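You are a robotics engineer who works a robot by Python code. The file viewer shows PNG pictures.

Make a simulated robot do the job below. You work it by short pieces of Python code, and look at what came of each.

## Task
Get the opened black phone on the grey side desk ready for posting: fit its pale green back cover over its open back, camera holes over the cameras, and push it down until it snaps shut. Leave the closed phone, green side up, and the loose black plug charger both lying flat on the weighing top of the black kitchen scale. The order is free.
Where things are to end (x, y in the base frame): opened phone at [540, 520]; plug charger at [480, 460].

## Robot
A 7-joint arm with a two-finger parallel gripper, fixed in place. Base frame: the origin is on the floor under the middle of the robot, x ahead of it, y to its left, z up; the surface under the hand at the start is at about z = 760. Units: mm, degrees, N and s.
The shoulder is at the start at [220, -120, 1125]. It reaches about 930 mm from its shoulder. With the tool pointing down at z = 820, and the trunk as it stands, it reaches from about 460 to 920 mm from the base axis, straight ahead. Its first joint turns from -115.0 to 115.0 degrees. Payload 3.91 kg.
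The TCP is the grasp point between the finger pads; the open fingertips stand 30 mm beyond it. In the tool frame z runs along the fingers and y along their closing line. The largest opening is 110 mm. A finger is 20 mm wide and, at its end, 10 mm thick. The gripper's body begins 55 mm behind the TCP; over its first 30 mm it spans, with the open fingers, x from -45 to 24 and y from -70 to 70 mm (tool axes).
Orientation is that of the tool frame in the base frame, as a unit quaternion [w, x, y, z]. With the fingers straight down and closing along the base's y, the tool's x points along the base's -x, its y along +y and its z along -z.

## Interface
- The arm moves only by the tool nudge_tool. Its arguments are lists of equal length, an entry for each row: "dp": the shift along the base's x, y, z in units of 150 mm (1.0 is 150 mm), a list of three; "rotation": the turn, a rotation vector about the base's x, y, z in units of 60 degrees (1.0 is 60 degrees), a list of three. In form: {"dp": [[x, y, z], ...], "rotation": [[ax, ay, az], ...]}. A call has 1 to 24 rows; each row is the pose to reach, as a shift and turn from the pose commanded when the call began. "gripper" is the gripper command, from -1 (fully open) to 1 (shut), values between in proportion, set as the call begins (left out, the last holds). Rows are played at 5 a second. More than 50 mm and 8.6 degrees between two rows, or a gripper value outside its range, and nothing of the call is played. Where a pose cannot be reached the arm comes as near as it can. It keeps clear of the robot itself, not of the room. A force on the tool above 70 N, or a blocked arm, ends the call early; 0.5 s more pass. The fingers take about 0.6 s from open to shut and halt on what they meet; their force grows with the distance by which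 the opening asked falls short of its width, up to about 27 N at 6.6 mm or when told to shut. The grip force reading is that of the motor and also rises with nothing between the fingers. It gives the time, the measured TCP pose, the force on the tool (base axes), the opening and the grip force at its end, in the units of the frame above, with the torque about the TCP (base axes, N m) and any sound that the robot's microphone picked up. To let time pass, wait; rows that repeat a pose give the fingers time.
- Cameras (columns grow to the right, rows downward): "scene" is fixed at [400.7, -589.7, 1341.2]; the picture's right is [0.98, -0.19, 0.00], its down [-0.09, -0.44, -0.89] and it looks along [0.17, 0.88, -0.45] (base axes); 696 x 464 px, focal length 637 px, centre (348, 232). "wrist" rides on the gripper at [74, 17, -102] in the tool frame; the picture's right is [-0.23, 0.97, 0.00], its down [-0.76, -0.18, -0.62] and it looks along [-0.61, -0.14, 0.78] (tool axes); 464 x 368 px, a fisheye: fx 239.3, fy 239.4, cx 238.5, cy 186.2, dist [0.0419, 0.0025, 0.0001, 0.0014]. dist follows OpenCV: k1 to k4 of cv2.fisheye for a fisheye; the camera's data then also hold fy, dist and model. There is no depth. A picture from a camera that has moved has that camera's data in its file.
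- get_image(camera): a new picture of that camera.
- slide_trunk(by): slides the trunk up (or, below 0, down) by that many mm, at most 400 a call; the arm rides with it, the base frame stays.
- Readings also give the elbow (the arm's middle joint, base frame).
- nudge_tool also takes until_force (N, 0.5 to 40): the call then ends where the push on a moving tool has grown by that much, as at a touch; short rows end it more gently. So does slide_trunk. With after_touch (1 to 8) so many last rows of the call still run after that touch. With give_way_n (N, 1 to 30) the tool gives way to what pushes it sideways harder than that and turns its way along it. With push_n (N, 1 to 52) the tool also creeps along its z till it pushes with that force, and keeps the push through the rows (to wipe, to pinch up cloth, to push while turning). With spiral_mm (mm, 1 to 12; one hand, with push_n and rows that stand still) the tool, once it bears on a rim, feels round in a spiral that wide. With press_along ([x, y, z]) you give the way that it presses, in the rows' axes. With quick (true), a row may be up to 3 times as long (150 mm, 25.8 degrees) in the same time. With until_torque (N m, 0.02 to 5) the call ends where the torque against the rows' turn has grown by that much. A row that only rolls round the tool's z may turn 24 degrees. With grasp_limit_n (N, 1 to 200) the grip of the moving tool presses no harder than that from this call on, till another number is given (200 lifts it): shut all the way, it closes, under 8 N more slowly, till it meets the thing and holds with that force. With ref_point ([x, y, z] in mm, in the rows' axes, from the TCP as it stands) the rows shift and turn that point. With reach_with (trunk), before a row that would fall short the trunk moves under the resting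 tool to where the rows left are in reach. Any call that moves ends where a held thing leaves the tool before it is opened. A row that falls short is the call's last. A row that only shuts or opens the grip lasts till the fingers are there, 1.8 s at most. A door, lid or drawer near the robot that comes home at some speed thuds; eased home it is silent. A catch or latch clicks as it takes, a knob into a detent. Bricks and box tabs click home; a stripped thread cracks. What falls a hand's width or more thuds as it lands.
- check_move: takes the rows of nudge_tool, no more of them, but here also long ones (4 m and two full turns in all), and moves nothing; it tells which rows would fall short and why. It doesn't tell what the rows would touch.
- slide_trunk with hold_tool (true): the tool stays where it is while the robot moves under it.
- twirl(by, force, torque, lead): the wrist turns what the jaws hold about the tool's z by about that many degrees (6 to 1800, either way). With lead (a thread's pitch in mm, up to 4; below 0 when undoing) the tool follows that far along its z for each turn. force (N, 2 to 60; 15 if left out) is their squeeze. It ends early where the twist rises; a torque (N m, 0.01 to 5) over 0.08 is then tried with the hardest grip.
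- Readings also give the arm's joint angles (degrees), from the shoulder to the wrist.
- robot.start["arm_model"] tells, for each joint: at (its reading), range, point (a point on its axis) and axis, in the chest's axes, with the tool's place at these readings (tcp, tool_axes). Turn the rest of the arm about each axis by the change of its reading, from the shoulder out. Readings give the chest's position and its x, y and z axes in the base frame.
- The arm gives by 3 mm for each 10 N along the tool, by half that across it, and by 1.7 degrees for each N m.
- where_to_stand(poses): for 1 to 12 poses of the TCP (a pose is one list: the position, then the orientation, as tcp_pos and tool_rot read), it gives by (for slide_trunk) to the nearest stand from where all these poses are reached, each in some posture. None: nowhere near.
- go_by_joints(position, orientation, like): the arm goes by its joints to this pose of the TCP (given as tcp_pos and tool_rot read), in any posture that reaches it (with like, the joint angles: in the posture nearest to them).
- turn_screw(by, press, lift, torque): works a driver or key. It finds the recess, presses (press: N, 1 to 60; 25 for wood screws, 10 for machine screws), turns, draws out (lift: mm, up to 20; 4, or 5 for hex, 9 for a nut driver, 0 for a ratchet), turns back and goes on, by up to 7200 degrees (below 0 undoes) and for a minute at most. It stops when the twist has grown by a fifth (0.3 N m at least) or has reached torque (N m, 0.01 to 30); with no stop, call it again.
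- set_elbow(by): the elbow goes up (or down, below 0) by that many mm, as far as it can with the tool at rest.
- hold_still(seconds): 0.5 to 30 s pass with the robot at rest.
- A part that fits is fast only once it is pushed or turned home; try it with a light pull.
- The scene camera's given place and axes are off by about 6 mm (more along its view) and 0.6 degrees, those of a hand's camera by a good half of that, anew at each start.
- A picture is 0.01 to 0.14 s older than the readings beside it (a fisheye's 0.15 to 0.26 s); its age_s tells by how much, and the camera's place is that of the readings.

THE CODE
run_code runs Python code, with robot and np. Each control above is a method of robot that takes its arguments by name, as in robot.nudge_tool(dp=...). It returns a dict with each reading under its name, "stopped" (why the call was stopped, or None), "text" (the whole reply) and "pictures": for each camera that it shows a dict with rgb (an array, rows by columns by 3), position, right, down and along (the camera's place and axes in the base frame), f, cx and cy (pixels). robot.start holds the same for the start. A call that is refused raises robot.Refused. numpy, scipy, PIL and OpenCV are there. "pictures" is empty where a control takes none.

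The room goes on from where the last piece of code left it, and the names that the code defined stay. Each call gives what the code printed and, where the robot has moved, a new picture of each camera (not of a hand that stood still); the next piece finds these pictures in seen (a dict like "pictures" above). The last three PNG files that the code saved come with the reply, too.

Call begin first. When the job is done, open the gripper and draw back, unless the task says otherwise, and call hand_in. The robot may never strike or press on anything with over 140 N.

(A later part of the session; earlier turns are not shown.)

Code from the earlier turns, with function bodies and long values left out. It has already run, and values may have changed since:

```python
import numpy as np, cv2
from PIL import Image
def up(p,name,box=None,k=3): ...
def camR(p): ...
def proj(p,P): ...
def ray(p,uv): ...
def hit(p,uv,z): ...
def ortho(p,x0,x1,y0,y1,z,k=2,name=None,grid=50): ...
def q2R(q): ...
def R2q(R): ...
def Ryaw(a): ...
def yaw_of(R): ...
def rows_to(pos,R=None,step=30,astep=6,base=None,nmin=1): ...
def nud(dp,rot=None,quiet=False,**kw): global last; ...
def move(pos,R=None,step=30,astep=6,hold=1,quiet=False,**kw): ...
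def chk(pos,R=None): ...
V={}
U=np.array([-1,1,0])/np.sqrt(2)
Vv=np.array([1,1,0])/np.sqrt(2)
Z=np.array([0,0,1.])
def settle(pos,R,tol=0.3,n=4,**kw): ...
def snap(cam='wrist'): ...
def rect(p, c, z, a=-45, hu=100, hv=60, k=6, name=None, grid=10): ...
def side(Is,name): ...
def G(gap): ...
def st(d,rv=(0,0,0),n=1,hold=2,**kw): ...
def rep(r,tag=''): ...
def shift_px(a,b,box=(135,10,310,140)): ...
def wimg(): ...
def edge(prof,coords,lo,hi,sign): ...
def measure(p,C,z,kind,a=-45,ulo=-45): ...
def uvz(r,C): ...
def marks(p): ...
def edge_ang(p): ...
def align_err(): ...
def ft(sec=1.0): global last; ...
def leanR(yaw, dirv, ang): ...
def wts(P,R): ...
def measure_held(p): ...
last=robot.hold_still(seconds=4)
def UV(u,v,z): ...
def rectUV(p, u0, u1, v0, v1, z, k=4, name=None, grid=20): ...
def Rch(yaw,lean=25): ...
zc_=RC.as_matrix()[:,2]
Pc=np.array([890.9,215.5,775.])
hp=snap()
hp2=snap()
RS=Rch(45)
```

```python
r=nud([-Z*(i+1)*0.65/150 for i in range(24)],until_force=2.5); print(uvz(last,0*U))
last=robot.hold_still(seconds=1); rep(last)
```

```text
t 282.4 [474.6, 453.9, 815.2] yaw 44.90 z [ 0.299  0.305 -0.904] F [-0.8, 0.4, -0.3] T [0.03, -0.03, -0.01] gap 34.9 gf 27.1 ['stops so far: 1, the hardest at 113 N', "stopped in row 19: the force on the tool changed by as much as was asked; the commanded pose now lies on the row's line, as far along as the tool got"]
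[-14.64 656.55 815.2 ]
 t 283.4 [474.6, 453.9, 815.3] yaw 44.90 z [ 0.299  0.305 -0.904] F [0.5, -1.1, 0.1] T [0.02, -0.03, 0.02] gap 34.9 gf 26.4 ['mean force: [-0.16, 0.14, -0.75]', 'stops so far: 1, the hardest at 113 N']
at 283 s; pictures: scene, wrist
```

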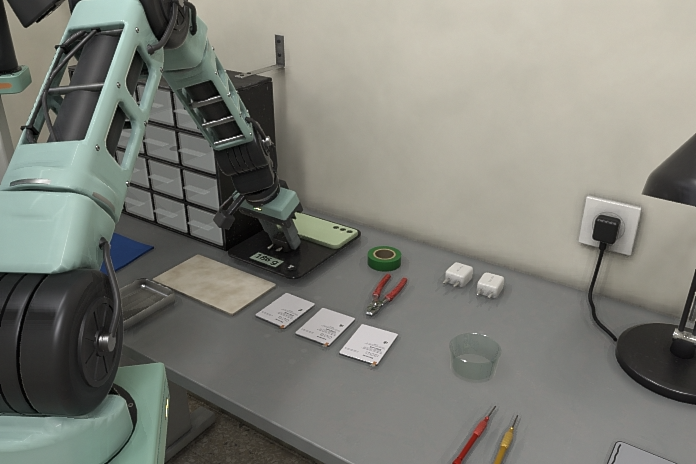

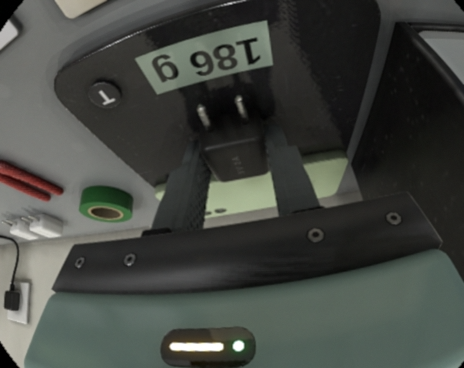

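```python
nud([[0,0,0]]*5,gripper=G(40))
nud([[0,0,0]]*4,gripper=G(56))
zs=RS.as_matrix()[:,2]
st(Z*45-zs*15,n=10,until_force=5)
move(UV(-40,570,910),leanR(45,Vv,8),step=15,gripper=-1)
V['f']=snap(); rectUV(V['f'],-140,120,560,860,790,name='a.png')
up(V['f'],'c.png',(130,20,370,240),5)
move([600,200,980],Ryaw(10),step=25)
up(snap('scene'),'b.png',(200,160,400,300),6)
```

```text
t 284.7 [474.5, 453.6, 815.0] yaw 44.90 z [ 0.299  0.305 -0.904] F [0.7, -0.3, -0.4] T [0.01, 0.0, 0.01] gap 40.1 gf 0.0 ['mean force: [-0.29, 0.09, 0.12]', 'stops so far: 1, the hardest at 113 N']
 t 286.1 [474.4, 454.5, 814.7] yaw 44.90 z [ 0.299  0.305 -0.904] F [-0.3, 0.7, -0.5] T [0.02, -0.01, 0.01] gap 56.1 gf 0.0 ['mean force: [-0.15, -0.19, -0.01]', 'stops so far: 1, the hardest at 113 N']
 t 289.0 [469.4, 448.9, 874.6] yaw 44.90 z [ 0.299  0.305 -0.904] F [-0.9, 0.5, 0.3] T [0.0, 0.01, -0.02] gap 56.1 gf 0.0 ['mean force: [-0.26, 0.23, 0.04]', 'stops so far: 1, the hardest at 113 N']
 t 291.1 [432.6, 373.2, 909.9] yaw 45.15 z [ 0.1    0.098 -0.99 ] F [0.0, -0.4, 0.5] T [-0.04, 0.04, 0.01] gap 109.4 gf 0.1 ['stops so far: 1, the hardest at 113 N']
 t 294.3 [602.0, 202.8, 979.3] yaw 9.87 z [-0.002  0.002 -1.   ] F [0.0, 0.6, 0.4] T [0.03, 0.03, -0.02] gap 109.4 gf 0.1 ['stops so far: 1, the hardest at 113 N']
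at 295 s; pictures: scene, wrist, a.png, c.png, b.png
```

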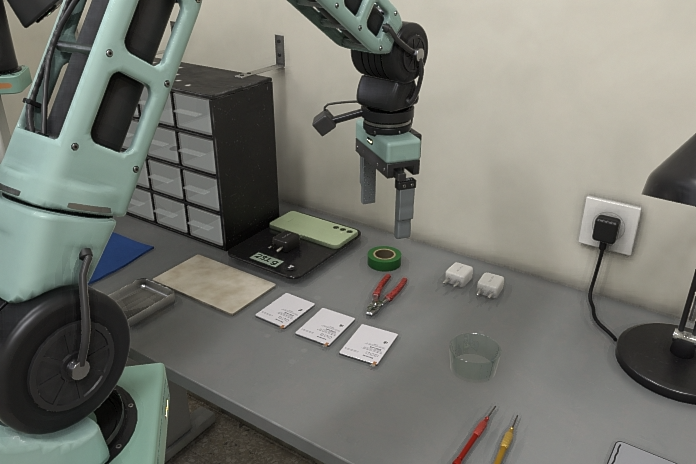

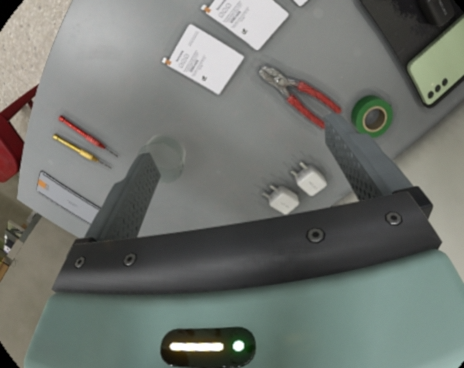

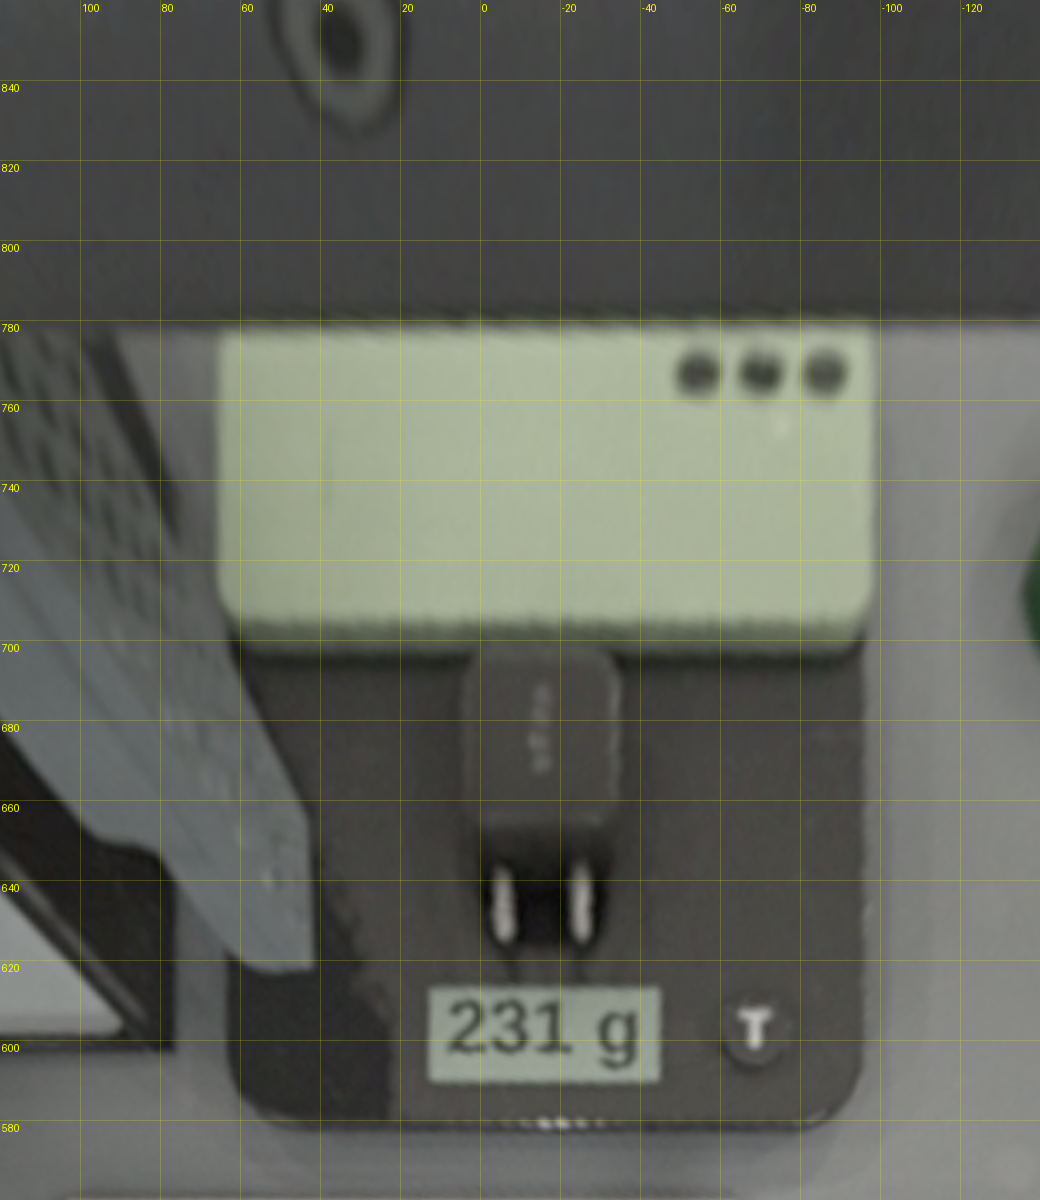

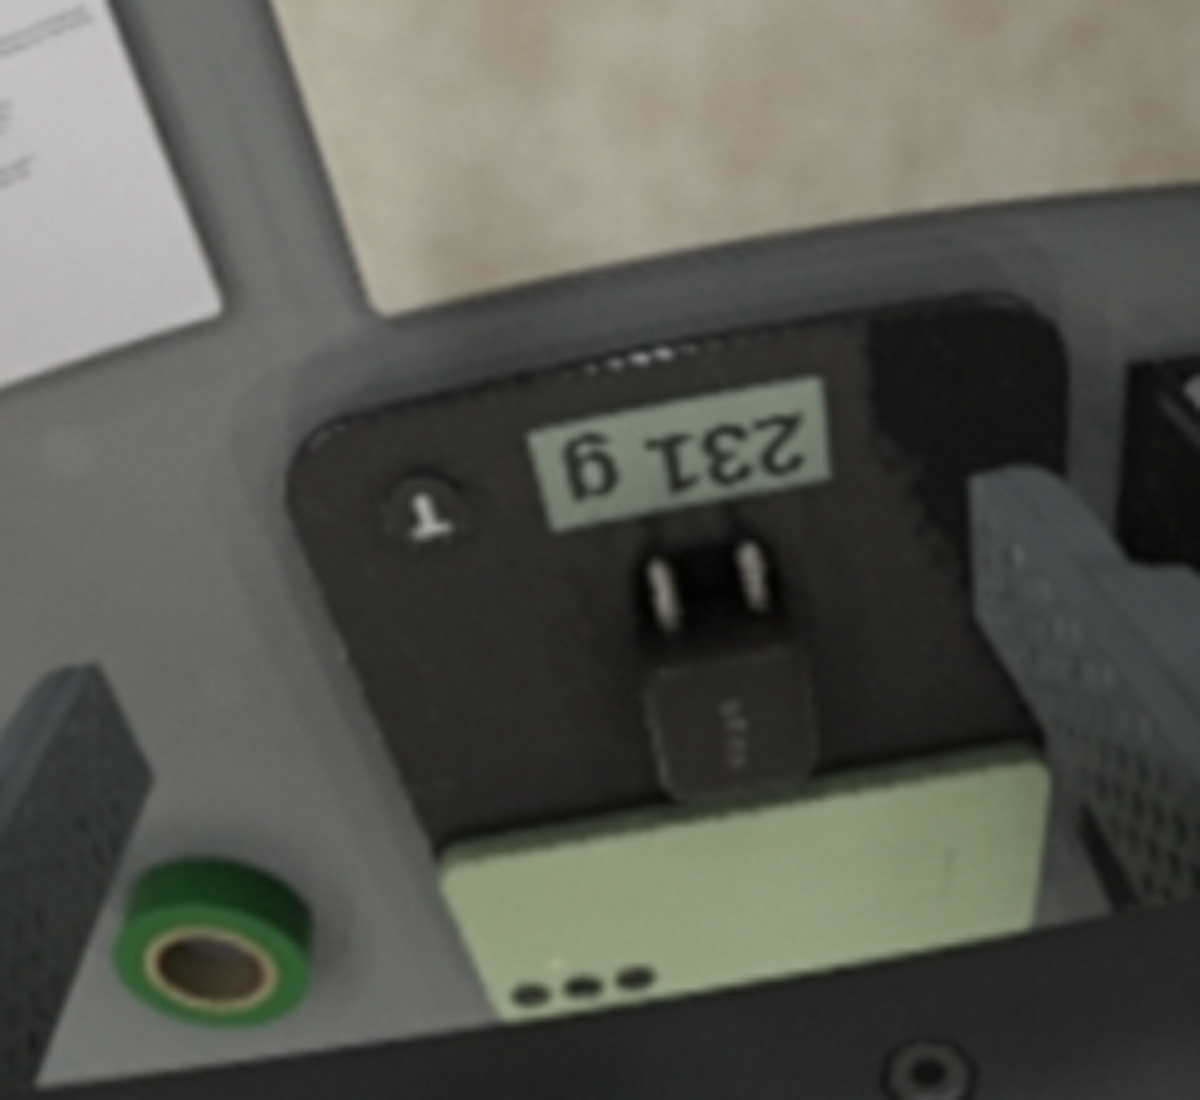

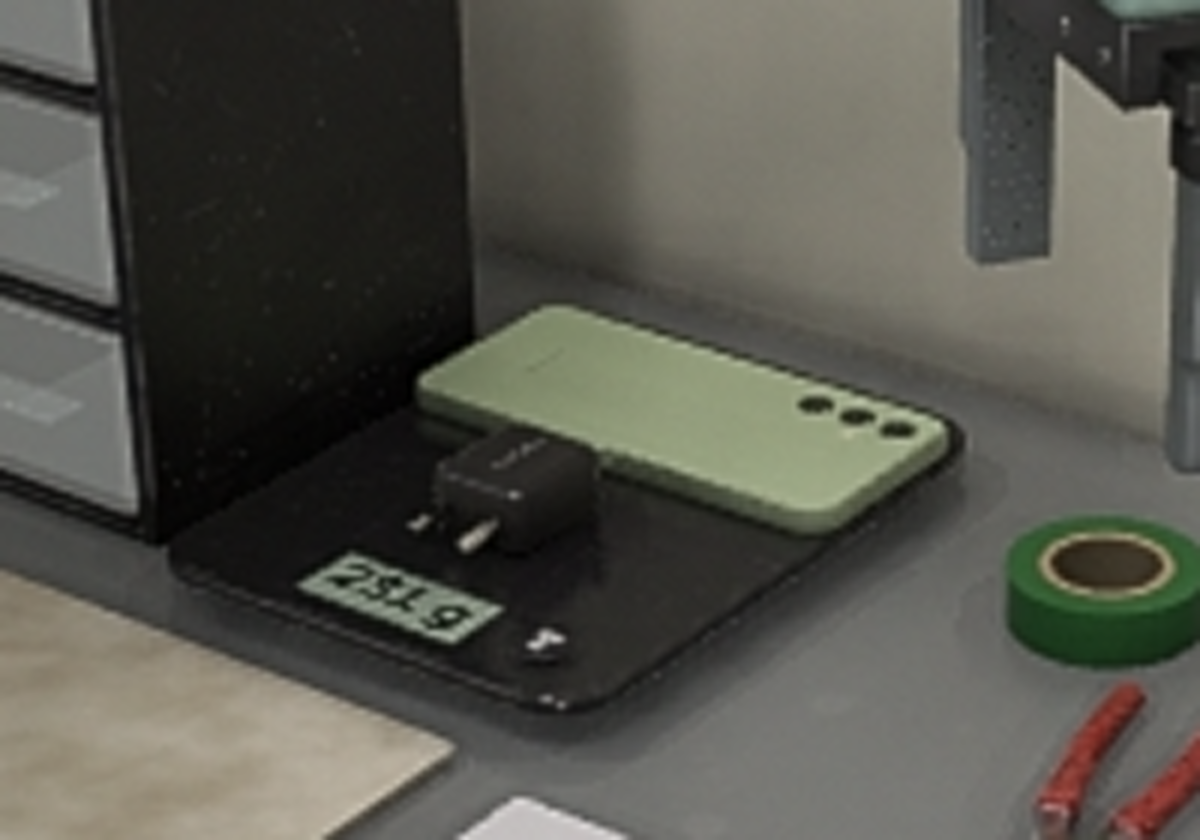

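Request:
hand_in()

```text
Handed in.
```

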